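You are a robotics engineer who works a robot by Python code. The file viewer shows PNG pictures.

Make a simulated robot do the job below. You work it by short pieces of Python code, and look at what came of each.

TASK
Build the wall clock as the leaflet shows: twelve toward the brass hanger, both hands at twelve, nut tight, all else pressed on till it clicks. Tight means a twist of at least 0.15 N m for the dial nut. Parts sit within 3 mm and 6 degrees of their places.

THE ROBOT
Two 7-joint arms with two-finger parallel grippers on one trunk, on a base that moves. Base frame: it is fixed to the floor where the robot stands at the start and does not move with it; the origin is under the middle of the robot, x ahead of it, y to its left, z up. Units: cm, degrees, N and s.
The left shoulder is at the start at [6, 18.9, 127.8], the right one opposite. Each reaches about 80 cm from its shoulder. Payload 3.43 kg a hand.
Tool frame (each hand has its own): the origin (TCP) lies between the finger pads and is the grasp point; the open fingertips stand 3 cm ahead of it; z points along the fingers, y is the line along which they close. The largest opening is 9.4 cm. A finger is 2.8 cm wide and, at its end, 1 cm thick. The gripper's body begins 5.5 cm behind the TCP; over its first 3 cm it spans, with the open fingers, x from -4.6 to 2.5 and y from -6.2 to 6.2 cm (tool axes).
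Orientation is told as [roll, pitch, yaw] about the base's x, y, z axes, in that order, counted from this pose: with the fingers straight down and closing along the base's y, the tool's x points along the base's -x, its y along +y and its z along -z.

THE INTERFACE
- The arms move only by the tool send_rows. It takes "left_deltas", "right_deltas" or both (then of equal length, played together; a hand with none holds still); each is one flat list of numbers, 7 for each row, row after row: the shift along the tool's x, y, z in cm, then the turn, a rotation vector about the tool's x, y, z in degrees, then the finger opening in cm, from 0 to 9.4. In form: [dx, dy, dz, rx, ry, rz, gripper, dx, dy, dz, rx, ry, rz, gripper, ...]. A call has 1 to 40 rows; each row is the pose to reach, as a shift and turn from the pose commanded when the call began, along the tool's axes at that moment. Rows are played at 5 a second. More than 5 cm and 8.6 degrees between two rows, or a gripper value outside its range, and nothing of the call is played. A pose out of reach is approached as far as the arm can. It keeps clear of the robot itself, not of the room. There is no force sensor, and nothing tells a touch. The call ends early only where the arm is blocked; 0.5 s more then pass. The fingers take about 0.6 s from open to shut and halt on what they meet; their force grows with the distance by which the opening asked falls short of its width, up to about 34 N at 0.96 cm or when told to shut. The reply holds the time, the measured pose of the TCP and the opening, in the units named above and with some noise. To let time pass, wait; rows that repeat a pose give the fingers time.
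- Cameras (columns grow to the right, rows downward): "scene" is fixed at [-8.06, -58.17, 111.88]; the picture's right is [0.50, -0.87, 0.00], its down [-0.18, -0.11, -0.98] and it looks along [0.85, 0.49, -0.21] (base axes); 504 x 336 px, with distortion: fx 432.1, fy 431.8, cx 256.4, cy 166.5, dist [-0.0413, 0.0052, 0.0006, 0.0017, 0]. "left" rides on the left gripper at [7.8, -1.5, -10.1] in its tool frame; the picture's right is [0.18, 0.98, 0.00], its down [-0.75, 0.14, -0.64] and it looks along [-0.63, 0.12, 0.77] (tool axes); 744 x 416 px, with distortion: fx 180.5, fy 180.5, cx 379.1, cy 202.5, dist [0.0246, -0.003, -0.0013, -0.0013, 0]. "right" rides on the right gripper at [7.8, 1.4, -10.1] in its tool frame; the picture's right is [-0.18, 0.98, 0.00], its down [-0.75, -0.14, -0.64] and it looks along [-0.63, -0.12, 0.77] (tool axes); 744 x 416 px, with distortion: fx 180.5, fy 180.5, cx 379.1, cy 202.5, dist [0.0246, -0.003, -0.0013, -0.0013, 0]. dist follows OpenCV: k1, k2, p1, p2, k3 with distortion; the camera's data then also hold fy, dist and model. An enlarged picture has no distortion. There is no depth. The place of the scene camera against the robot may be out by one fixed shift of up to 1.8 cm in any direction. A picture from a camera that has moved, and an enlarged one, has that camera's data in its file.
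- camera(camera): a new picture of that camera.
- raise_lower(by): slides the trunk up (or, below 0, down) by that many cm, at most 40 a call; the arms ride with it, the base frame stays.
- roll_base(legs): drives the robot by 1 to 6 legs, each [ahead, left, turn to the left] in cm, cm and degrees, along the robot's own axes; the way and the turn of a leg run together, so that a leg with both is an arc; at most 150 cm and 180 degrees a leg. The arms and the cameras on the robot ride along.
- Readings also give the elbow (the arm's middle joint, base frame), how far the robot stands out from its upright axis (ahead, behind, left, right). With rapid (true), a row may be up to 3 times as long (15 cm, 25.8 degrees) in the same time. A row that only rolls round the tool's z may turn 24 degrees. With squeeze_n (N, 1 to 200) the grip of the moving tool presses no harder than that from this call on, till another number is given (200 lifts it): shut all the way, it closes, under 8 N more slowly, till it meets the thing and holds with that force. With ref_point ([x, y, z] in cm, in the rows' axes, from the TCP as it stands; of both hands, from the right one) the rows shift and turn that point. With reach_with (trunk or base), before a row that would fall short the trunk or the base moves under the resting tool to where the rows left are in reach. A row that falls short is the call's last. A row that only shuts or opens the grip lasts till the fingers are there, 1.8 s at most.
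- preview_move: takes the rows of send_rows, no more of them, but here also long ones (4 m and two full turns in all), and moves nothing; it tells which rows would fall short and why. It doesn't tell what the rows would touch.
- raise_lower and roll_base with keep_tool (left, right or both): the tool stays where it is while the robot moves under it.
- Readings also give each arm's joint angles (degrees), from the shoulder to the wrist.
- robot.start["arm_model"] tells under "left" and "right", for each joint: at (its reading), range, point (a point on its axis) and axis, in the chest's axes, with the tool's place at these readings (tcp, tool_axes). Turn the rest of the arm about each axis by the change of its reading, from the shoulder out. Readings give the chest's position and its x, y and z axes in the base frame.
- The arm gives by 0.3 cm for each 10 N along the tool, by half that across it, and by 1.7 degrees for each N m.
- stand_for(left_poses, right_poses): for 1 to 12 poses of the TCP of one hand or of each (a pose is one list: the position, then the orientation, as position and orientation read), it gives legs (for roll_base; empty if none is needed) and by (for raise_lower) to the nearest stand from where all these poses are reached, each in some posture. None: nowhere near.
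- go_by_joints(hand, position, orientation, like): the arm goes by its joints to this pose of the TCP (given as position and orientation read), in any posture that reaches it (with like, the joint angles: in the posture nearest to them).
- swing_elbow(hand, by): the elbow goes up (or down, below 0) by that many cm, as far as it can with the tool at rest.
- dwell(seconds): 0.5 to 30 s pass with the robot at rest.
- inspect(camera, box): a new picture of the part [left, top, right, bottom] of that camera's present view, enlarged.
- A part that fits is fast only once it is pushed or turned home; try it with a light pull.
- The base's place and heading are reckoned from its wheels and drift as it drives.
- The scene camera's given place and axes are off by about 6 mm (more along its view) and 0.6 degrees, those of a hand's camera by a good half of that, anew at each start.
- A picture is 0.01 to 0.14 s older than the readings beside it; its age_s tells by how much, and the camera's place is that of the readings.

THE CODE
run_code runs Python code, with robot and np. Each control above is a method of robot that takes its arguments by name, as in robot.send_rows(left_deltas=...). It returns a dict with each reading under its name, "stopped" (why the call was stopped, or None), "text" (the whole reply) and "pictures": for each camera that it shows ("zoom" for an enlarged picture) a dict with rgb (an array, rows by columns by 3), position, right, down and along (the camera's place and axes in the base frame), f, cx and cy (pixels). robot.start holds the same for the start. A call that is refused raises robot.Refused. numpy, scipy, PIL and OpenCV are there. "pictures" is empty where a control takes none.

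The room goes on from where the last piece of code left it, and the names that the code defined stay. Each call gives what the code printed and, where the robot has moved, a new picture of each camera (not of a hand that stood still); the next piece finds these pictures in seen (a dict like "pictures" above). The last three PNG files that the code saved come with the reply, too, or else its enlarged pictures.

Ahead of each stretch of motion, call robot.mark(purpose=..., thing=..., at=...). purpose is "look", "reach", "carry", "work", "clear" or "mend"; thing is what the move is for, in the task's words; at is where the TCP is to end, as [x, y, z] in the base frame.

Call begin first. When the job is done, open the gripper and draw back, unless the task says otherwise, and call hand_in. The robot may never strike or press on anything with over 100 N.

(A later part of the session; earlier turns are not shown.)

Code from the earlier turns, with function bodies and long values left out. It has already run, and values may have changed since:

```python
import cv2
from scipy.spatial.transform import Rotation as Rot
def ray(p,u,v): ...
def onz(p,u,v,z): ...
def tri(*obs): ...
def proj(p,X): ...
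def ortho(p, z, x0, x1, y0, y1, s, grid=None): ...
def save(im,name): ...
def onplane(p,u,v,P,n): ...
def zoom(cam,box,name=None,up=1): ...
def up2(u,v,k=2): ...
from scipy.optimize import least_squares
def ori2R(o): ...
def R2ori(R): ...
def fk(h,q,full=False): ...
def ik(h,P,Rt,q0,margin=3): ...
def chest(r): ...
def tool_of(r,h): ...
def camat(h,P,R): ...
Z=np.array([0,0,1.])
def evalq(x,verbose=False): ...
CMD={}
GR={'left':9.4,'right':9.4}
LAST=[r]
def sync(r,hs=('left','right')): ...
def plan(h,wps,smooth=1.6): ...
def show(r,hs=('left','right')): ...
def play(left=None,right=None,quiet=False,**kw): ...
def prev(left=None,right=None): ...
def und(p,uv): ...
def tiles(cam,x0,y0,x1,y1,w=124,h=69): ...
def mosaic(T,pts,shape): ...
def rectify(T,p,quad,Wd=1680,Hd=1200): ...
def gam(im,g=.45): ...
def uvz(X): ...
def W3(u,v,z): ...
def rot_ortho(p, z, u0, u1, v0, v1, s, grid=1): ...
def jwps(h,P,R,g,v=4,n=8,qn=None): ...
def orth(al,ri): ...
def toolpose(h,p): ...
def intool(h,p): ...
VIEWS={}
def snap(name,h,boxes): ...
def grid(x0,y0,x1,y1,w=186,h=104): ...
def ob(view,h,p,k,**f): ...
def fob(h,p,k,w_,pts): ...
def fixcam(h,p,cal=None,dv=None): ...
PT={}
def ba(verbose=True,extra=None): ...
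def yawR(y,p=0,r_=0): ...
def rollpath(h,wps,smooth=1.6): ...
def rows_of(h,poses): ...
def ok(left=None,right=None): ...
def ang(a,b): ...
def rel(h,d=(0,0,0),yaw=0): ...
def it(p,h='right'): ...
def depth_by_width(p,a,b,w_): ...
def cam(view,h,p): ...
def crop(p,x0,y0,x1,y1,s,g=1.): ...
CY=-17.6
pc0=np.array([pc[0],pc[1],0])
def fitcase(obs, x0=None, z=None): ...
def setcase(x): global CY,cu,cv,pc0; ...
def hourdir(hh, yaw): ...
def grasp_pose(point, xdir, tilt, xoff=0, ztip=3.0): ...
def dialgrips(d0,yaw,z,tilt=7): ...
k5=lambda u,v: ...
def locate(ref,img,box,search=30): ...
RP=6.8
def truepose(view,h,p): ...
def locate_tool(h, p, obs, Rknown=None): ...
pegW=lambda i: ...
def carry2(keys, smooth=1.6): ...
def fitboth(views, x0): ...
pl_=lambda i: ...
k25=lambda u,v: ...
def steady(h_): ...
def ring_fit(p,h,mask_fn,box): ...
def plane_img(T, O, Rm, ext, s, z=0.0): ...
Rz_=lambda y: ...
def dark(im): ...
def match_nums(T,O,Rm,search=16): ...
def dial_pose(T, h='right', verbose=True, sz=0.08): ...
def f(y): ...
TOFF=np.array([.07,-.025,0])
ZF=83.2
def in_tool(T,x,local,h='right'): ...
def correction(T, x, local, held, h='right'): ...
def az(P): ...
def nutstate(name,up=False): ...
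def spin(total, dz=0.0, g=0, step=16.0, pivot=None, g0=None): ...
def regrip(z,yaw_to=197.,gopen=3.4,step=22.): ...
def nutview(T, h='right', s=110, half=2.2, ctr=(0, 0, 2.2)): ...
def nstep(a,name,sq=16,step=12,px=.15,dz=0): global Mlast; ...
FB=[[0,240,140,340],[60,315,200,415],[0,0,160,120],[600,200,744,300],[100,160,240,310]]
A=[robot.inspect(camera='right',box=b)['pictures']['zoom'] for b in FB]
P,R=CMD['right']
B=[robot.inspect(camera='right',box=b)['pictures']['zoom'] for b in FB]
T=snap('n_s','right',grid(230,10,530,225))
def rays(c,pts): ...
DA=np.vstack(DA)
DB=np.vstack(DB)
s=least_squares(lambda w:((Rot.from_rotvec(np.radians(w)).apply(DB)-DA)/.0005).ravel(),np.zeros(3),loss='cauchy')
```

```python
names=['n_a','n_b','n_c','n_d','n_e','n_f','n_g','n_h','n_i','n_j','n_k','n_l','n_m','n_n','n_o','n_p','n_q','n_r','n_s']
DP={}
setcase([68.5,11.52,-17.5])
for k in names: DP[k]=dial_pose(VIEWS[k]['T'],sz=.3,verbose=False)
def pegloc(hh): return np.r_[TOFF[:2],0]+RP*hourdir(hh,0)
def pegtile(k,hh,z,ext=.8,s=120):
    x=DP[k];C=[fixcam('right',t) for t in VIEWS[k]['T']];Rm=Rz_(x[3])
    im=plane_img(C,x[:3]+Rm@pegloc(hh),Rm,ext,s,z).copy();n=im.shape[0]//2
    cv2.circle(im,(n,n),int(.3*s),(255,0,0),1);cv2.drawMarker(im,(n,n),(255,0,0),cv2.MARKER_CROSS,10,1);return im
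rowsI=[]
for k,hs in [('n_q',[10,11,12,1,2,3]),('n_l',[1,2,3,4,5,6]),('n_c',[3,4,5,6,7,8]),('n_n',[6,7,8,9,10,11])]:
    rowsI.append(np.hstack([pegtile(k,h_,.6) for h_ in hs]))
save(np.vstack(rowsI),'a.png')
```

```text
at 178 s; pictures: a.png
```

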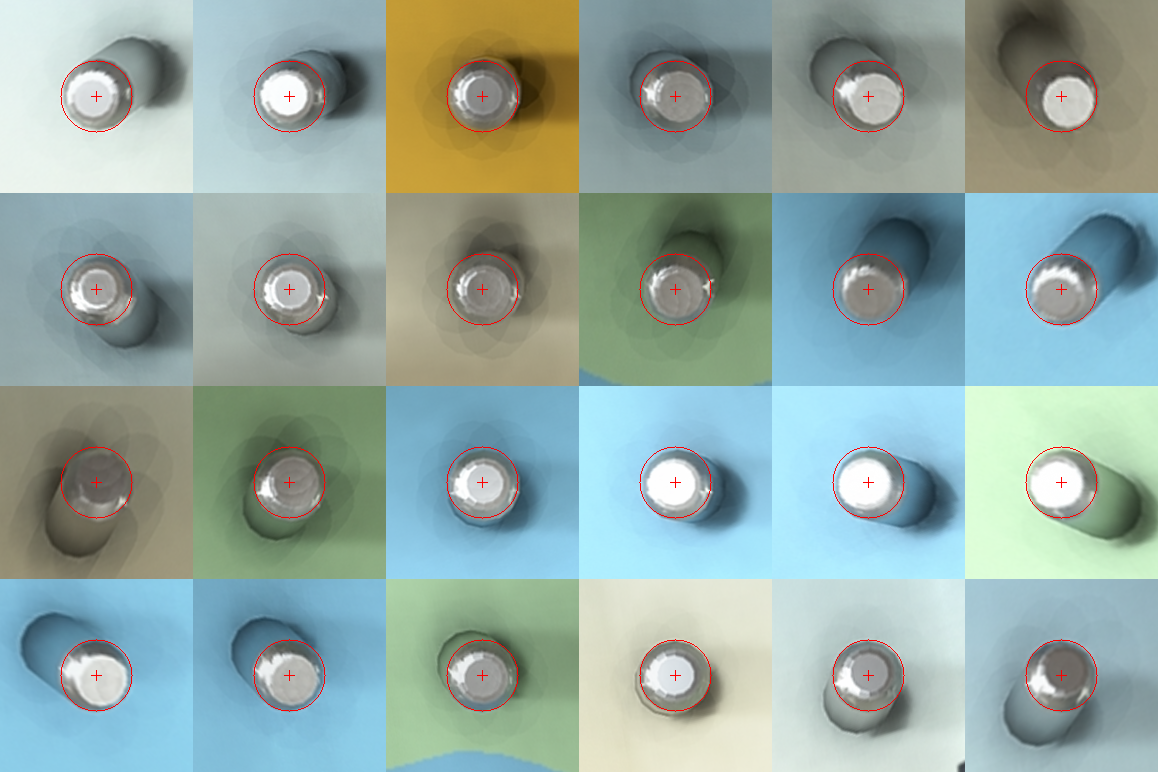

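```python
ZT=80.45
def cap_pose(C,yaw,tilt=0.,xoff=0.,clear=.25):
    R=yawR(yaw,-tilt);h0=clear+(1.3-xoff)*np.sin(np.radians(tilt))
    return np.array(C)+h0*Z-R@np.array([xoff,0,3.]),R
def onT(n): return np.r_[PT[n][:2],ZT]
Pl,Rl=CMD['left']
LSB2=(Pl+np.array([-.6,12,8.3]),Rl)
L=plan('left',[(Pl+[0,.8,2],None,0,1.5),(LSB2[0],LSB2[1],7,3.5)])
P,R=CMD['right']
Pg,Rg=cap_pose(onT('red'),32)
Rr=plan('right',[(P+[0,0,4.6],None,3.4,2.5),(Pg+[0,4,7.],yawR(26),3.,4.2),(Pg+[0,0,3.2],Rg,3.,3.),(Pg,Rg,3.,1.3)])
print(len(L),len(Rr),ok(left=L,right=Rr))
robot.mark(purpose='reach',thing='red cap',at=[float(v) for v in Pg])
r=play(left=L,right=Rr)
M=zoom('right',[315,130,439,200],'a.png')
```

```text
17 rows: left hand would fall short: row 7 (row 7: joint 6 at its end (1 is at the shoulder); short by 0.7 cm and 0.0 degrees; another posture of the arm reaches the last pose; with reach_with the robot looks for a place from which the rows are in reach)
7 17 False
left [63.18 34.81 94.29] [-0.2, -41.8, -86.9] open 7.08 err [ 0.36 -0.78 -0.33] rot err [ 0.2  0.2 -0. ] q [57.1, 47.4, 13.4, 100.0, 37.5, 56.0, -162.5]
right [68.75 -0.99 91.04] [0.0, 0.2, -9.6] open 3.32 err [-0.04 17.47  7.34] rot err [ -0.    0.2 -41.6] q [-31.9, 42.7, 31.4, 69.5, 0.1, 36.6, 28.3]
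t 180.5 stopped None chest [23.89, 4.07, 118.59]
at 181 s; pictures: scene, right, left, a.png
```

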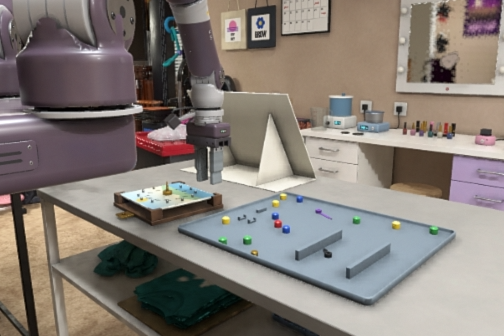

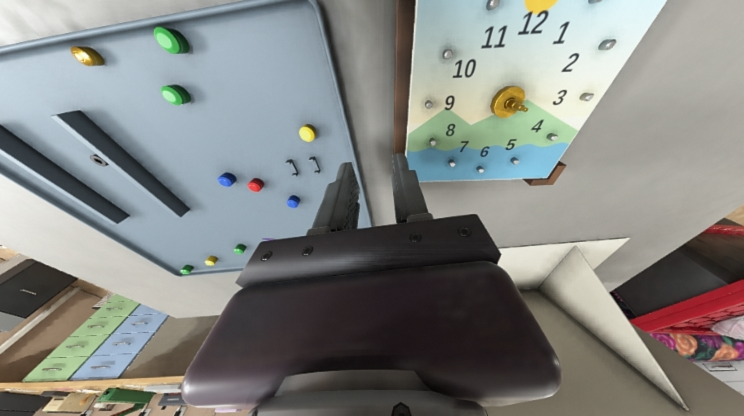

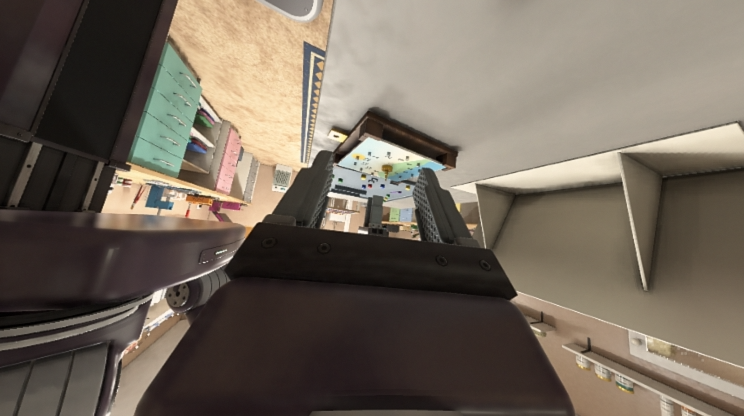

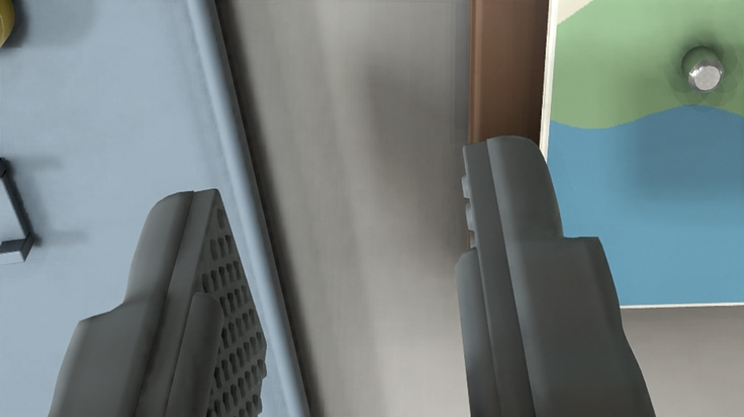

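```python
print(r['text'][:900])
for i in(5,6,7): print(Rr[i][0].round(2),R2ori(Rr[i][1]).round(1),Rr[i][2])
print(robot.preview_move(right_deltas=[0,0,0,0,0,0,3.3],left_deltas=[0,0,0,0,0,0,7])['text'])
CMD['right']=(Rr[6][0],Rr[6][1]);GR['right']=Rr[6][2]
CMD['left']=(np.array(r['left_position']),ori2R(r['left_orientation']))
T=snap('r60','right',[[170,230,294,299],[200,150,324,219],[50,20,236,124],[60,120,184,189],[260,110,384,179]])
ims=[t['rgb'] for t in T]
save(np.vstack([np.hstack(ims[:2]),np.hstack(ims[2:4])]),'a.png')
```

```text
time: 180.5
left_position: [63.18, 34.81, 94.29]
left_orientation: [-0.2, -41.8, -86.9]
left_opening: 7.08
left_joint angles: [57.1, 47.4, 13.4, 100.0, 37.5, 56.0, -162.5]
left_elbow: [53.53, 39.78, 134.11]
left hand out of reach, approached as far as the arm can: row 7 (row 7: joint 6 at its end (1 is at the shoulder); short by 0.8 cm and 0.0 degrees)
right_position: [68.75, -0.99, 91.04]
right_orientation: [0.0, 0.2, -9.6]
right_opening: 3.32
right_joint angles: [-31.9, 42.7, 31.4, 69.5, 0.1, 36.6, 28.3]
right_elbow: [50.77, -6.87, 131.41]
left joints allow a turn about the tool's z of: [10.0, -330.0]
right joints allow a turn about the tool's z of: [140.0, -200.0]
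trunk travel left (down, up): [-75.5, 23.5]
robot x, y, heading: [23.73, 4.12, -13.4]
stands out: [50.5, 26.3, 57.4, 27.7]
chest position: [23.89, 4.07, 118.59]
chest axes: [[0.9733, -0.2295, -0.0014], [0.2295, 0.9733, -0.00
[68.78  1.98 90.92] [  0.    0.  -17.2] 3.2542235440320417
[68.78 -0.88 90.88] [ 0.   0.  -9.7] 3.209954316074402
[68.79 -3.75 90.84] [ 0.   0.  -2.2] 3.165685088116763
every row is in reach
at 181 s; pictures: scene, a.png
```

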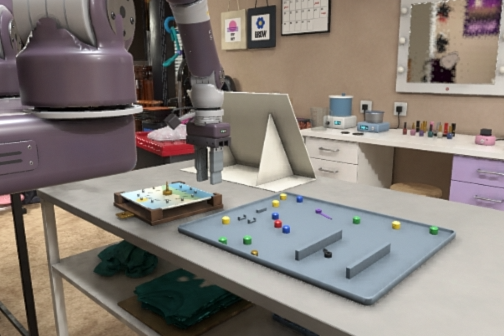

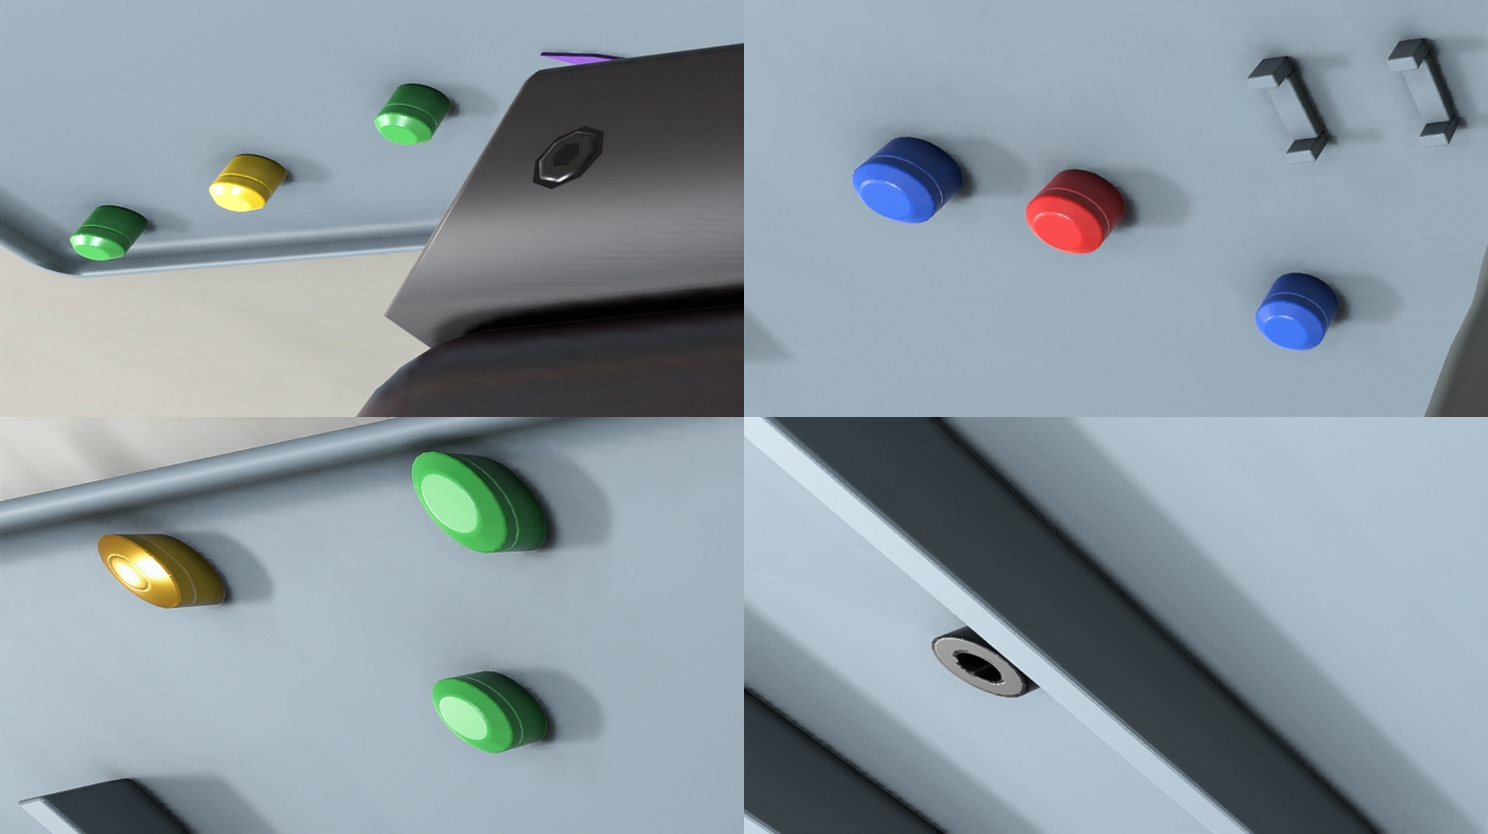

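```python
C=[fixcam('right',t) for t in T]
for n,i,u,v in [('g4',0,97,250),('y4',0,235,199),('g3',0,400,133),('b2',1,141,196),('red',1,319,227),('b1',1,547,331),('g1',2,452,86),('g2',2,463,301)]:
    X=onz(C[i],u,v,81.78);print(n,X.round(2),(X-PT[n]).round(2) if n in PT else uvz(X).round(2))
    if n not in PT: PT[n]=X
RAYS={'brass':[(C[2],127,154)],'hhub':[(C[3],233,250)]}
def go(left=None,right=None,**kw):
    if not ok(left=left,right=right): raise RuntimeError('not in reach')
    return play(left=left,right=right,**kw)
Pg,Rg=cap_pose(onT('red'),32)
Rr=plan('right',[(Pg+[0,3,6.],yawR(26),3.,4.2),(Pg+[0,0,3.],Rg,3.,3.),(Pg,Rg,3.,1.3)])
robot.mark(purpose='reach',thing='red cap',at=[float(v) for v in Pg])
r=go(right=Rr)
M=zoom('right',[315,130,439,200],'a.png')
```

```text
g4 [ 80.73 -47.1   81.78] [ 89.11 -28.18  81.78]
y4 [ 80.07 -39.85  81.78] [0.11 0.22 0.01]
g3 [ 79.18 -31.92  81.78] [ 0.18  0.05 -0.03]
b2 [ 66.83 -21.3   81.78] [ 0.1   0.04 -0.  ]
red [ 68.81 -18.33  81.78] [0.02 0.13 0.01]
b1 [ 73.1  -15.54  81.78] [ 0.22  0.12 -0.05]
g1 [ 55.2  -13.87  81.78] [ 0.1   0.07 -0.  ]
g2 [ 57.96 -17.63  81.78] [ 0.08 -0.   -0.03]
right [ 68.78 -18.76  83.7 ] [0.3, 0.3, 32.0] open 3.05 err [-0.01 -0.3  -0.  ] rot err [ 0.1  0.4 -0. ] q [-9.3, 49.7, 35.3, 68.0, 0.3, 27.3, -36.2]
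t 182.9 stopped None chest [23.93, 4.05, 118.56]
at 183 s; pictures: scene, right, a.png
```

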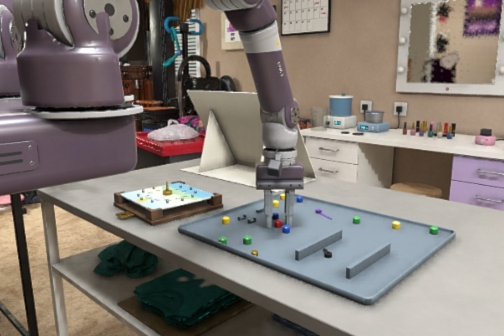

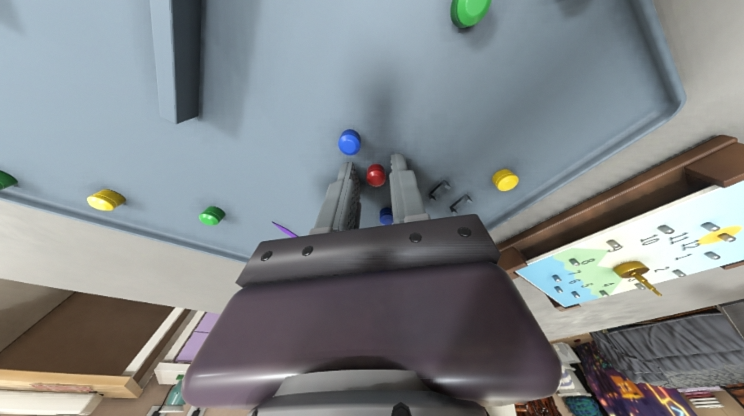

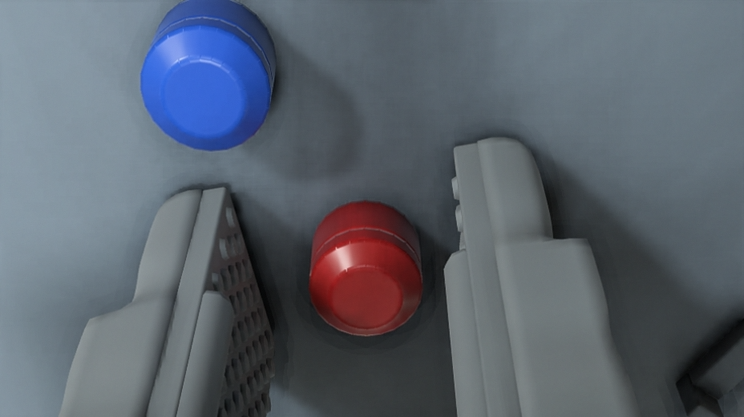

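```python
def colmask(rgb,col):
    f=cv2.GaussianBlur(rgb,(0,0),.8).astype(float)+4;R_,G_,B_=f[...,0],f[...,1],f[...,2];S=R_+G_+B_
    if col=='red': return (R_-np.maximum(G_,B_))/S
    if col=='blue': return (B_-np.maximum(R_,G_))/S
    if col=='green': return (G_-np.maximum(R_,B_))/S
    if col in('yellow','brass'): return (np.minimum(R_,G_)-B_)/S
    if col=='purple': return (np.minimum(R_,B_)-G_)/S
SHAPE=dict(cap=[(.8,0),(.8,1.05),(.5,1.33)])
def rings(shape,C,ax,n=72):
    e1=np.cross([0,1,0],ax);e1/=np.linalg.norm(e1);e2=np.cross(ax,e1);a=np.linspace(0,2*np.pi,n,endpoint=False)
    circ=np.cos(a)[:,None]*e1+np.sin(a)[:,None]*e2
    return [C+r_*circ+h_*ax for r_,h_ in shape]
from scipy.spatial import ConvexHull
def hulldist(pts2,q):
    E=ConvexHull(pts2).equations;return (q@E[:,:2].T+E[:,2]).max(1)
def edgepts(cam,col,C,ax,shape,nray=120,win=16):
    # sub-pixel silhouette points: strongest fall of the colour score along outward rays near the model's outline
    F=colmask(cam['rgb'],col).astype(np.float32);P2=np.vstack([proj(cam,r_) for r_ in rings(shape,C,ax)]);c=P2.mean(0);E=ConvexHull(P2).equations;out=[]
    for a in np.linspace(0,2*np.pi,nray,endpoint=False):
        d=np.array([np.cos(a),np.sin(a)]);den=E[:,:2]@d;t0=np.min(-(E[den>1e-6,:2]@c+E[den>1e-6,2])/den[den>1e-6])
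        ts=np.arange(t0-win,t0+win,.5);q=(c+ts[:,None]*d).astype(np.float32)
        v=cv2.remap(F,q[None,:,0],q[None,:,1],cv2.INTER_LINEAR)[0];g=-np.gradient(gaussian_filter1d(v,1.5));j=g.argmax()
        if 2<j<len(ts)-3 and v[max(j-8,0)]-v[min(j+8,len(v)-1)]>.06: out.append(c+ts[j]*d)
    return np.array(out)
from scipy.ndimage import gaussian_filter1d
cam=it(M,'right');ax=np.array([0,0,-1.])
Cs={'red':np.array([0,.2,3.25]),'blue':np.array([3.3,-1.2,3.25])}
for k_,(u,v) in dict(red=(367,298),blue=(204,98)).items():
    X=onz(cam,u,v,3.25-1.33);Cs[k_]=X+[0,0,1.33];print(k_,X.round(2))
Q={k_:edgepts(cam,k_,Cs[k_],ax,SHAPE['cap']) for k_ in Cs};Q['blue']=Q['blue'][Q['blue'][:,1]>6]
def f(p):
    sh=[(p[4],0),(p[4],p[5]),(.5,1.33)]
    return np.concatenate([hulldist(np.vstack([proj(cam,r_) for r_ in rings(sh,np.r_[p[2*i:2*i+2],3.25],ax)]),Q[k_]) for i,k_ in enumerate(Cs)])
s=least_squares(f,np.r_[Cs['red'][:2],Cs['blue'][:2],.8,1.05],loss='soft_l1');print(s.x.round(3),np.std(s.fun))
im=cv2.resize(M['rgb'],None,fx=2,fy=2,interpolation=cv2.INTER_CUBIC)
for i,k_ in enumerate(Cs):
    for r_ in rings([(s.x[4],0),(s.x[4],s.x[5]),(.5,1.33)],np.r_[s.x[2*i:2*i+2],3.25],ax):
        for q in proj(cam,r_)[::2]: cv2.circle(im,tuple(int(round(v)) for v in q*2+.5),1,(255,255,0),-1)
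    for q in Q[k_]: cv2.circle(im,tuple(int(round(v)) for v in q*2+.5),1,(0,255,0),-1)
save(im[:720,200:1000],'a.png')
```

```text
red [-0.13  0.11  1.92]
blue [ 3.07 -1.28  1.92]
[-0.133  0.08   3.058 -1.313  0.791  1.054] 2.6092106034472007
at 183 s; pictures: a.png
```

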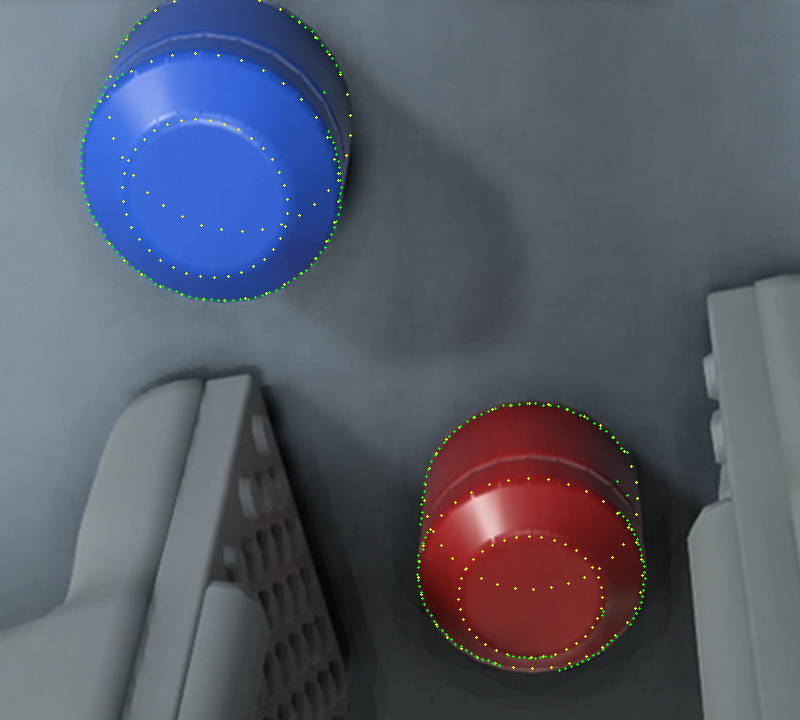

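```python
SHAPE['cap']=[(.795,0),(.795,1.05),(.5,1.33)]
_cm=colmask
THR=dict(red=.12,blue=.2,green=.14,yellow=.16,brass=.12,purple=.08)
def colmask(rgb,col): return np.minimum(_cm(rgb,col),THR[col])
def fitcap(M,col,C0,ax,shape=None,gripped=True,name=None,free=(0,1)):
    # cap's bottom centre in the tool frame; its height along ax is kept
    shape=shape or SHAPE['cap'];cam=it(M,'right');C=np.array(C0,float)
    e2=np.array([0,1.,0]);e1=np.cross(e2,ax)
    for k in range(4):
        q=edgepts(cam,col,C,ax,shape,win=30 if k==0 else 14 if k==1 else 8)
        if gripped:
            rr=shape[0][0];lo=proj(cam,[C+[-1.4,-.6*rr,0]+ax*1.2,C+[1.4,-.6*rr,0]]);hi=proj(cam,[C+[-1.4,.55*rr,0]+ax*1.2,C+[1.4,.55*rr,0]])
            side=lambda L,q:(L[1,0]-L[0,0])*(q[:,1]-L[0,1])-(L[1,1]-L[0,1])*(q[:,0]-L[0,0])
            q=q[side(lo,q)*side(hi,q)<0]
        s=least_squares(lambda p:np.r_[hulldist(np.vstack([proj(cam,r_) for r_ in rings(shape,C+p[0]*e1+p[1]*e2,ax)]),q),(C[1]+p[1])/(.05 if gripped else 5)],[0,0],loss='soft_l1',f_scale=.7)
        C=C+s.x[0]*e1+s.x[1]*e2
    if name:
        im=cv2.resize(M['rgb'],None,fx=2,fy=2,interpolation=cv2.INTER_CUBIC)
        for r_ in rings(shape,C,ax):
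            for p in proj(cam,r_)[::3]: cv2.circle(im,tuple(int(round(v)) for v in p*2+.5),1,(255,255,255),-1)
        c=proj(cam,C+ax*.6)*2;x0=int(np.clip(c[0]-240,0,im.shape[1]-480));y0=int(np.clip(c[1]-200,0,im.shape[0]-400))
        save(im[y0:y0+400,x0:x0+480],name)
    return C,len(q),float(np.median(abs(s.fun[:-1])))
print(fitcap(M,'red',[-.1,.1,3.25],ax,gripped=False))
setcase([68.5,11.5,-18.3])
def pegW(hh,x=None):
    x=np.array([pc0[0],pc0[1],ZF,CY]) if x is None else x
    return x[:3]+Rz_(x[3])@pegloc(hh)
FB_=[315,130,439,200]
P,R=CMD['right']
robot.mark(purpose='reach',thing='red cap',at=[float(v) for v in P])
r=play(right=[(P,R,0)]*4,squeeze_n=30)
cb,nq,res=fitcap(zoom('right',FB_),'red',[-.13,0,3.25],ax,name='a.png');print(cb.round(3),nq,res)
Ph=pegW(12)+1.15*Z-R@cb
Rr=plan('right',[(P+[0,0,2.],None,0,1.5),(P+(Ph-P)*[.2,.2,0]+[0,0,5.],None,0,3.5),(np.r_[Ph[:2]+(P-Ph)[:2]*.08,Ph[2]+1.2],None,0,4.),(Ph,R,0,1.3)])
robot.mark(purpose='carry',thing='red cap',at=[float(v) for v in Ph])
r=go(right=Rr)
```

```text
(array([-0.15166272,  0.06845081,  3.25      ]), 120, 1.4701808545516855)
right [ 68.84 -18.57  83.81] [0.1, 0.1, 31.9] open 1.46 err [ 0.05 -0.11  0.11] rot err [ 0.   0.1 -0.1] q [-9.4, 49.6, 35.3, 68.0, 0.4, 27.2, -36.2]
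t 184.5 stopped None chest [23.92, 4.05, 118.56]
[-0.117 -0.044  3.25 ] 33 1.3736745662832277
right [62.02 13.64 87.59] [0.2, 0.1, 31.9] open 1.46 err [ 0.04  0.07 -0.01] rot err [ 0.1  0.2 -0.1] q [-51.8, 49.6, 30.3, 64.9, 0.5, 35.2, 6.1]
t 187.8 stopped None chest [23.86, 4.15, 118.57]
at 188 s; pictures: scene, right, a.png
```

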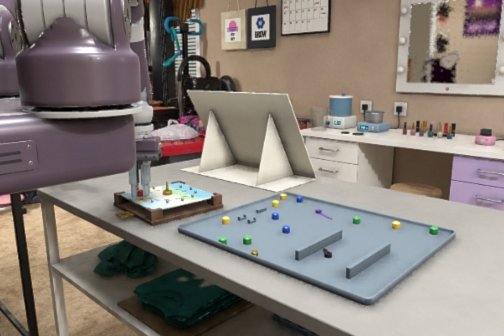

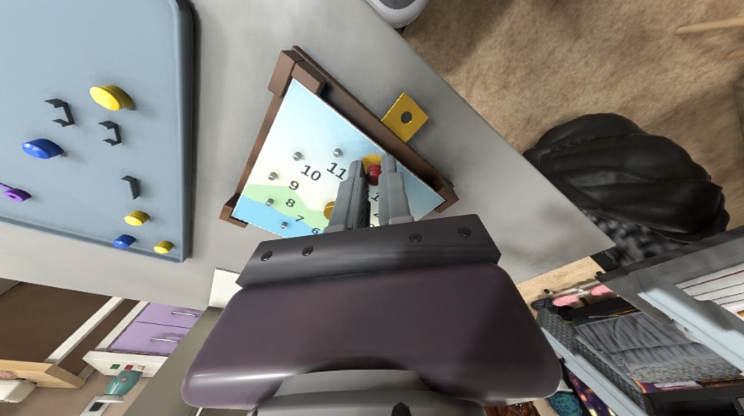

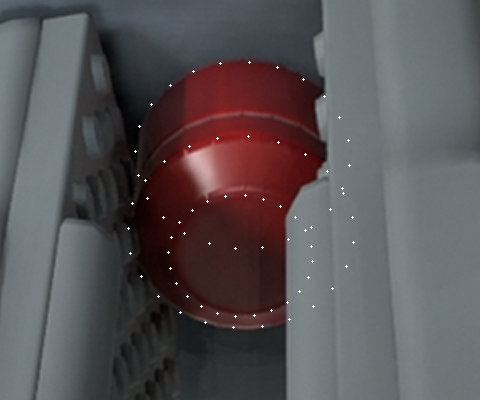

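```python
def side(cam,X,half=2.6,up=1):
    # enlarged, upright side view round the point X
    p=robot.camera(camera=cam)['pictures'][cam];c=fixcam(cam,p);u,v=proj(c,X);s=c['f']/((X-c['position'])@c['along'])*half
    H,W=p['rgb'].shape[:2];hw=max(s*W/H,W/12);hh=hw*H/W
    z=robot.inspect(camera=cam,box=[int(u-hw),int(v-hh),int(u+hw),int(v+hh)])['pictures']['zoom'];c=fixcam(cam,z)
    al=X-c['position'];dist=np.linalg.norm(al);al/=dist;rt=np.cross(al,Z);rt/=np.linalg.norm(rt);dn=np.cross(al,rt);S=70
    n=int(2*half*S);uu,vv=np.meshgrid((np.arange(n)-n/2)/S,(np.arange(n)-n/2)/S);pts=X+uu.reshape(-1,1)*rt+vv.reshape(-1,1)*dn
    return mosaic([c],pts,(n,n)),dict(position=c['position'],right=rt,down=dn,along=al,f=dist*S,cx=n/2,cy=n/2)
def sides(X,name='b.png',half=2.6):
    a,ca=side('scene',X,half);b,cb_=side('left',X,half);save(np.hstack([a,b]),name);return (a,ca),(b,cb_)
def hover(hh,col,cb,ax,name):
    T=snap(name,'right',grid(230,60,530,245));x=dial_pose(T,sz=.3)
    cb,nq,res=fitcap(zoom('right',FB_),col,cb,ax,name='a.png')
    d=correction(T,x,pegloc(hh),cb);print('cap',cb.round(2),nq,round(res,2),'to peg foot',d.round(2),'tool',(CMD['right'][1].T@d).round(2))
    return cb,x,d
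cb,x,d=hover(12,'red',cb,ax,'c12')
SV=sides(pegW(12)+1.*Z)
print(SV[0][1]['right'].round(2),SV[1][1]['right'].round(2))
```

```text
dial [ 68.39  11.62  83.21 -18.33] numerals [6, 7, 8, 9, 10, 11] rms 0.001
cap [-0.12 -0.01  3.25] 16 0.23 to peg foot [ 0.04 -0.02 -1.04] tool [-0.02 -0.04  1.04]
[ 0.72 -0.7   0.  ] [-1.   -0.03  0.  ]
at 188 s; pictures: a.png, b.png
```

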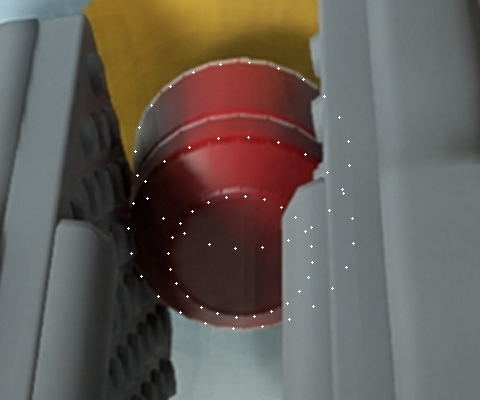

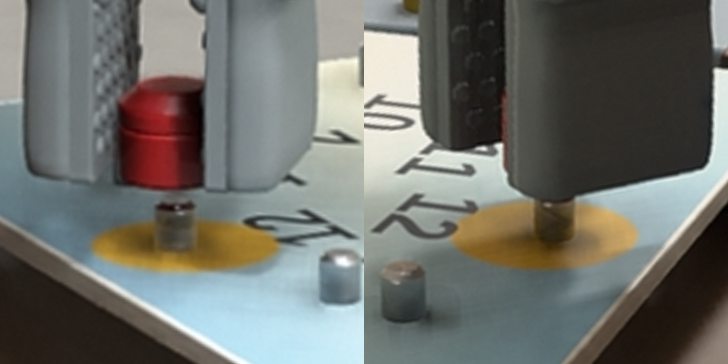

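```python
P,R=CMD['right']
P1=P+[.05,-.02,0];Pe=P1+(d[2]-.15)*Z
robot.mark(purpose='work',thing='red cap',at=[float(v) for v in Pe])
r=go(right=plan('right',[(P1-.25*Z,None,0,.4),(Pe,None,0,.35)]))
cb,x,d=hover(12,'red',cb,ax,'c12b')
SV=sides(pegW(12)+1.*Z)
```

```text
right [61.84 13.59 86.67] [0.2, 0.1, 31.9] open 1.46 err [-0.19  0.04  0.26] rot err [ 0.1  0.2 -0.1] q [-51.6, 51.2, 30.2, 63.9, 0.5, 34.7, 5.9]
t 188.9 stopped None chest [23.83, 4.14, 118.58]
dial [ 68.51  11.57  83.19 -18.35] numerals [7, 8, 9, 10, 11] rms 0.002
cap [-0.12 -0.04  3.25] 17 0.3 to peg foot [-0.08  0.02 -0.1 ] tool [0.05 0.06 0.1 ]
at 189 s; pictures: scene, right, a.png, b.png
```

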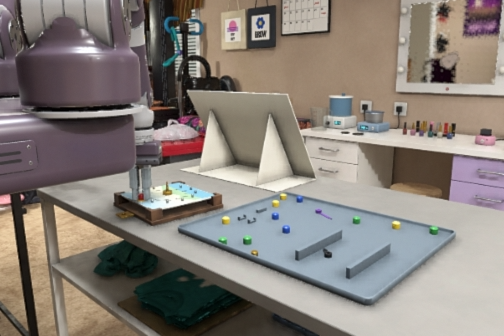

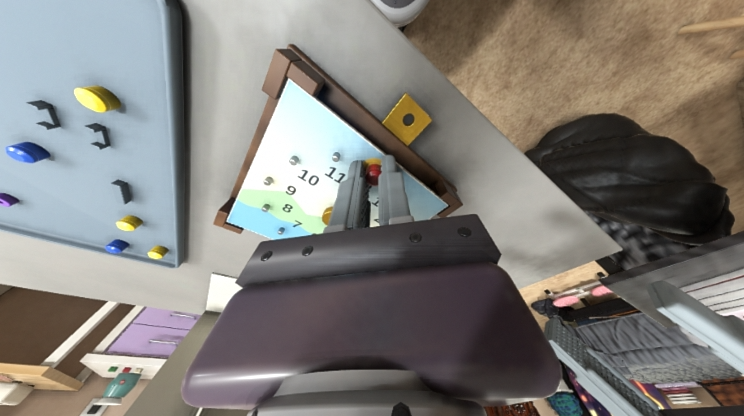

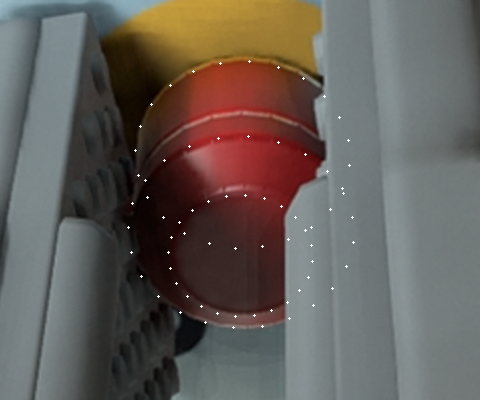

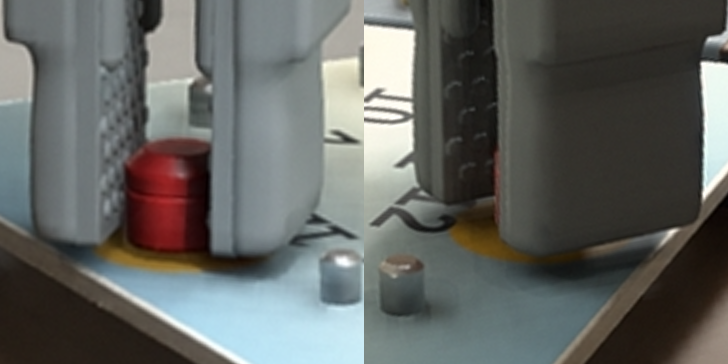

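```python
P,R=CMD['right'];Pe=P-.4*Z
robot.mark(purpose='work',thing='red cap',at=[float(v) for v in Pe])
r=go(right=plan('right',[(Pe,None,0,.25)]))
cb,x,d=hover(12,'red',cb,ax,'c12c')
SV=sides(pegW(12)+1.*Z)
```

```text
right [61.93 13.62 86.63] [0.1, 0.2, 31.9] open 1.46 err [-0.1   0.07  0.62] rot err [-0.   0.2 -0.1] q [-51.7, 51.8, 30.0, 63.4, 0.5, 35.0, 6.1]
t 190.0 stopped None chest [23.76, 4.07, 118.59]
dial [ 68.54  11.58  83.15 -18.31] numerals [7, 8, 9, 10, 11] rms 0.002
cap [-0.12 -0.02  3.25] 17 0.16 to peg foot [-0.04 -0.03  0.01] tool [ 0.04 -0.01 -0.01]
at 190 s; pictures: scene, a.png, b.png
```

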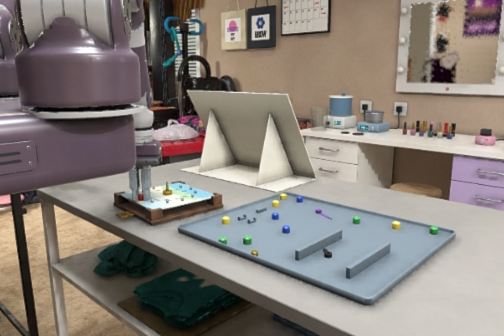

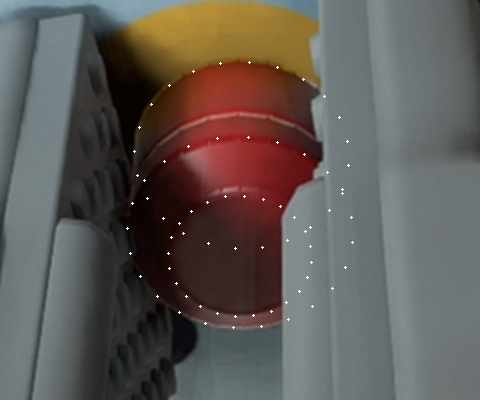

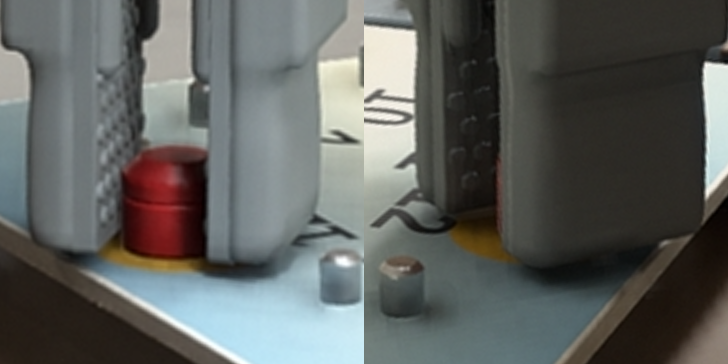

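```python
P,R=CMD['right'];Pn=P+.6*Z
robot.mark(purpose='work',thing='red cap',at=[float(v) for v in Pn+.55*Z])
r=go(right=[(P+.3*Z,R,0),(Pn,R,0),(Pn,R,0),(Pn+.15*Z,R,0),(Pn+.35*Z,R,0),(Pn+.55*Z,R,0)],squeeze_n=1.5)
SV=sides(pegW(12)+1.*Z)
zoom('scene',[108,160,228,240],'a.png')
```

```text
right [62.03 13.46 87.05] [0.1, 0.0, 31.9] open 1.55 err [-0.   -0.09 -0.11] rot err [ 0.1  0.1 -0.1] q [-51.7, 50.3, 30.4, 64.6, 0.4, 34.6, 6.1]
t 191.5 stopped None chest [23.98, 4.17, 118.56]
at 191 s; pictures: scene, right, b.png, a.png
```

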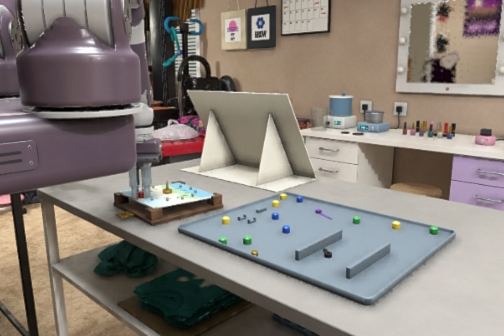

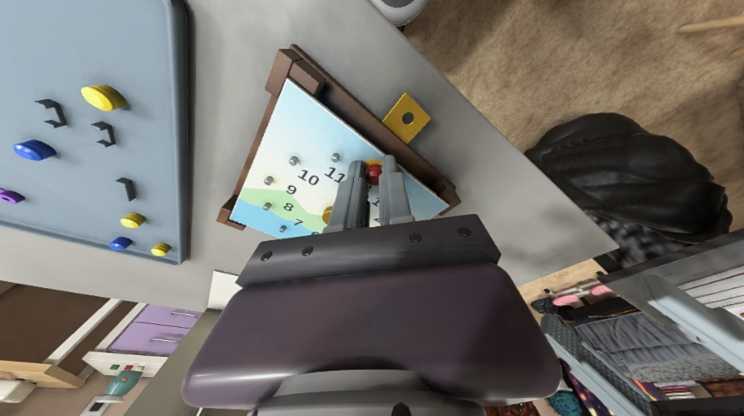

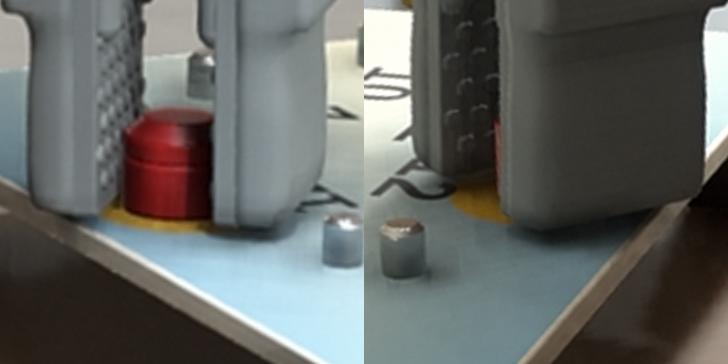

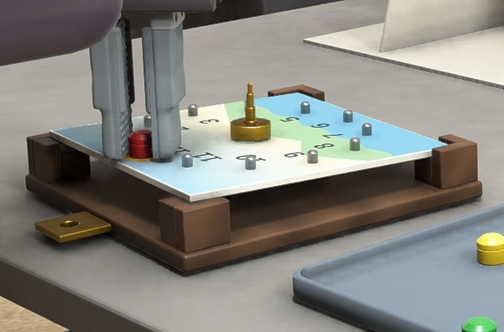

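```python
a,_=side('scene',np.r_[pc0[:2],82.],7);b,_=side('left',np.r_[pc0[:2],82.],7)
save(gam(a[250:750]),'a.png');save(gam(b[200:800]),'b.png')
import os,glob
print(os.getcwd(),sorted(glob.glob('*.png')))
for k,v in VIEWS.items():
    if v['h']=='right' and v['rd'] is not None and v['cmd'] is not None and not k.startswith('n_'):
        rd=v['rd'];print(k,rd['time'],np.round(rd['right_position'],2),'dz',round(rd['right_position'][2]-v['cmd'][0][2],2),'open',rd['right_opening'],rd['right_orientation'],'L',rd['left_position'],rd['left_opening'])
```

```text
/workdir/runs/start0 ['a.png', 'b.png', 'c.png', 'm1.png', 'm2.png', 'm3.png']
r3 13.3 [ 72.72 -23.75  89.55] dz 0.05 open 7.39 [0.1, 0.3, -23.8] L [70.8, 32.38, 97.23] 6.05
r4 15.1 [ 73.28 -23.5   83.5 ] dz 0.05 open 7.11 [0.0, 0.3, -24.8] L [70.72, 32.23, 97.22] 6.05
r5 16.7 [ 73.34 -23.27  84.11] dz 0.06 open 5.54 [-0.2, 0.4, -24.9] L [70.73, 32.21, 97.22] 6.05
r6 22.8 [68.02 10.22 88.07] dz 0.07 open 5.54 [0.0, -0.2, 162.2] L [70.72, 32.22, 97.23] 6.05
r7 24.0 [68.3  10.69 85.66] dz 0.01 open 5.54 [-0.1, -0.1, 162.7] L [70.74, 32.23, 97.22] 6.05
r8 25.2 [68.37 10.7  84.78] dz 0.63 open 5.54 [0.0, -0.2, 162.6] L [70.89, 32.28, 97.35] 6.05
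r9 26.8 [68.25 10.76 85.22] dz 0.02 open 5.57 [0.1, -0.1, 162.6] L [70.7, 32.36, 97.26] 6.05
r10 30.4 [68.31 10.83 85.24] dz 0.74 open 5.52 [0.2, -0.1, 162.9] L [70.63, 32.22, 97.33] 6.05
r11 31.8 [68.36 10.74 85.53] dz -0.02 open 5.58 [0.0, 0.2, 162.7] L [70.84, 32.28, 97.25] 6.05
r12 33.7 [68.34 10.7  87.12] dz -0.13 open 5.51 [0.1, 0.1, 162.7] L [70.86, 32.29, 97.23] 6.05
r12b 35.1 [68.34 10.88 85.24] dz -0.11 open 5.51 [0.1, -0.2, 162.8] L [70.86, 32.29, 97.22] 6.05
r13 36.4 [68.24 10.68 85.3 ] dz 1.2 open 5.53 [0.2, 0.1, 162.7] L [70.75, 32.25, 97.34] 6.05
r14 38.3 [68.45 10.75 85.6 ] dz 0.03 open 5.57 [0.1, -0.3, 162.6] L [70.74, 32.23, 97.35] 6.05
r16 42.2 [ 68.65 -11.04  87.87] dz -0.08 open 6.53 [-0.1, -0.3, 167.4] L [70.73, 32.23, 97.34] 6.05
r17 45.0 [ 68.47 -10.93  84.81] dz 0.01 open 4.95 [-0.1, -0.1, 167.4] L [70.73, 32.22, 97.34] 6.05
r18 47.7 [69.97 10.17 87.37] dz 0.07 open 4.95 [0.2, -0.3, 162.6] L [70.74, 32.23, 97.33] 6.05
r19 48.8 [70.09 10.17 86.19] dz 0.32 open 4.97 [0.3, -0.1, 162.6] L [70.72, 32.23, 97.33] 6.05
r20 53.3 [70.73  9.89 86.78] dz -0.12 open 2.2 [0.3, -0.3, 162.6] L [70.75, 32.26, 97.32] 6.05
r22 56.8 [71.06 10.5  85.74] dz 0.64 open 1.95 [0.0, -0.1, 162.7] L [70.81, 32.23, 97.34] 6.05
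r23 58.0 [71.84  9.29 89.64] dz 0.04 open 3.47 [-0.1, 0.0, 160.2] L [70.77, 32.25, 97.3] 6.05
r24 60.8 [68.61 11.52 85.27] dz 0.07 open 5.52 [0.3, 0.1, 163.6] L [70.73, 32.23, 97.31] 6.05
r25 62.7 [68.63 11.62 86.34] dz 0.14 open 5.52 [0.3, 0.1, 163.6] L [70.74, 32.23, 97.31] 6.05
r26 64.3 [68.54 11.65 85.24] dz 0.94 open 5.52 [0.0, 0.2, 163.6] L [70.76, 32.29, 97.39] 6.05
r27 65.0 [68.56 11.65 85.25] dz 0.1 open 5.52 [0.1, 0.1, 163.6] L [70.87, 32.19, 97.19] 6.05
r28 65.6 [68.51 11.63 85.24] dz 0.09 open 5.58 [0.0, 0.1, 163.6] L [70.83, 32.24, 97.23] 6.05
r29 66.1 [68.55 11.3  85.12] dz -0.03 open 6.57 [0.0, 0.1, 163.5] L [70.86, 32.15, 97.24] 6.05
r30 71.8 [ 63.44 -41.84  88.51] dz -0.03 open 2.23 [0.2, -7.0, 107.6] L [59.51, -29.08, 88.35] 2.22
r31 73.3 [ 63.56 -41.45  86.  ] dz 0.24 open 1.61 [0.1, -7.1, 107.6] L [59.67, -29.12, 85.94] 1.63
r32 75.8 [ 63.61 -41.4   87.78] dz -0.04 open 0.5 [0.0, -6.9, 107.5] L [59.47, -29.0, 87.77] 0.51
r33 80.6 [70.34  5.59 90.91] dz 0.09 open 0.5 [0.3, -7.0, 103.7] L [67.21, 17.99, 91.0] 0.5
r34 83.2 [69.79  5.19 88.43] dz 0.01 open 0.5 [0.3, -7.1, 102.7] L [67.21, 17.74, 88.79] 0.5
r35 84.7 [70.03  5.31 87.2 ] dz -0.07 open 0.5 [0.0, -7.0, 103.0] L [67.27, 17.78, 87.57] 0.5
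r37 87.0 [69.84  5.26 86.67] dz 0.65 open 0.52 [0.0, -7.1, 102.9] L [67.09, 17.65, 87.0] 0.53
r38 88.6 [70.06  5.23 86.52] dz 0.2 open 0.5 [0.1, -7.2, 103.1] L [67.27, 17.72, 86.67] 0.51
r39 89.8 [70.01  5.27 86.47] dz 0.55 open 0.5 [-0.1, -7.1, 103.0] L [67.39, 17.76, 86.41] 0.51
r43 95.7 [ 59.1  -10.77  85.22] dz -0.08 open 2.79 [0.0, -0.3, 95.1] L [63.35, 24.95, 88.7] 2.97
r44 96.7 [ 59.46 -10.82  83.46] dz 0.13 open 2.47 [0.1, -0.2, 95.1] L [63.33, 24.96, 88.7] 2.97
r45 97.9 [ 59.51 -10.81  83.46] dz 0.17 open 1.43 [0.0, 0.1, 95.0] L [63.33, 24.94, 88.7] 2.97
r46 99.2 [ 59.43 -10.63  84.73] dz -0.06 open 1.43 [0.1, 0.1, 95.0] L [63.36, 24.95, 88.7] 2.97
r47 101.9 [68.67 11.68 91.16] dz -0.14 open 1.43 [0.1, 0.2, 95.0] L [63.35, 24.93, 88.7] 2.97
r47c 101.9 [68.67 11.68 91.16] dz -0.14 open 1.43 [0.1, 0.2, 95.0] L [63.35, 24.93, 88.7] 2.97
r48 103.7 [68.46 11.4  87.51] dz -0.05 open 1.43 [0.1, 0.2, 95.0] L [63.36, 24.95, 88.69] 2.97
r49 104.5 [68.65 11.73 87.21] dz -0.1 open 1.43 [0.1, 0.2, 95.0] L [63.36, 24.95, 88.69] 2.97
r50 105.6 [68.66 11.59 86.27] dz -0.09 open 1.47 [0.2, 0.2, 95.1] L [63.36, 24.95, 88.69] 2.97
r51 110.5 [ 71.55 -34.22  86.16] dz -0.04 open 3.37 [0.1, -0.3, 139.7] L [63.35, 24.9, 88.71] 2.97
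r53 117.0 [68.82 11.66 90.52] dz -0.08 open 2.33 [0.0, -0.1, -162.9] L [63.36, 24.95, 88.69] 2.97
r54 118.5 [68.7  11.75 87.78] dz 0.03 open 2.33 [0.0, -0.1, -162.9] L [63.36, 24.95, 88.69] 2.97
r55 119.6 [68.72 11.65 87.02] dz -0.08 open 2.33 [0.0, -0.1, -162.9] L [63.37, 24.95, 88.69] 2.97
r56 120.9 [68.68 11.54 86.96] dz 0.28 open 2.33 [0.0, 0.0, -162.9] L [63.45, 23.79, 87.14] 0.0
r57 124.7 [68.47 11.39 86.92] dz 0.24 open 2.33 [0.0, 0.0, 32.4] L [63.54, 23.71, 86.66] 0.0
r60 180.5 [68.75 -0.99 91.04] dz 0.16 open 3.32 [0.0, 0.2, -9.6] L [63.18, 34.81, 94.29] 7.08
c12 187.8 [62.02 13.64 87.59] dz -0.01 open 1.46 [0.2, 0.1, 31.9] L [63.13, 34.78, 94.28] 7.08
c12b 188.9 [61.84 13.59 86.67] dz 0.26 open 1.46 [0.2, 0.1, 31.9] L [63.19, 34.81, 94.23] 7.08
c12c 190.0 [61.93 13.62 86.63] dz 0.62 open 1.46 [0.1, 0.2, 31.9] L [63.15, 34.77, 94.24] 7.08
at 191 s; pictures: a.png, b.png
```

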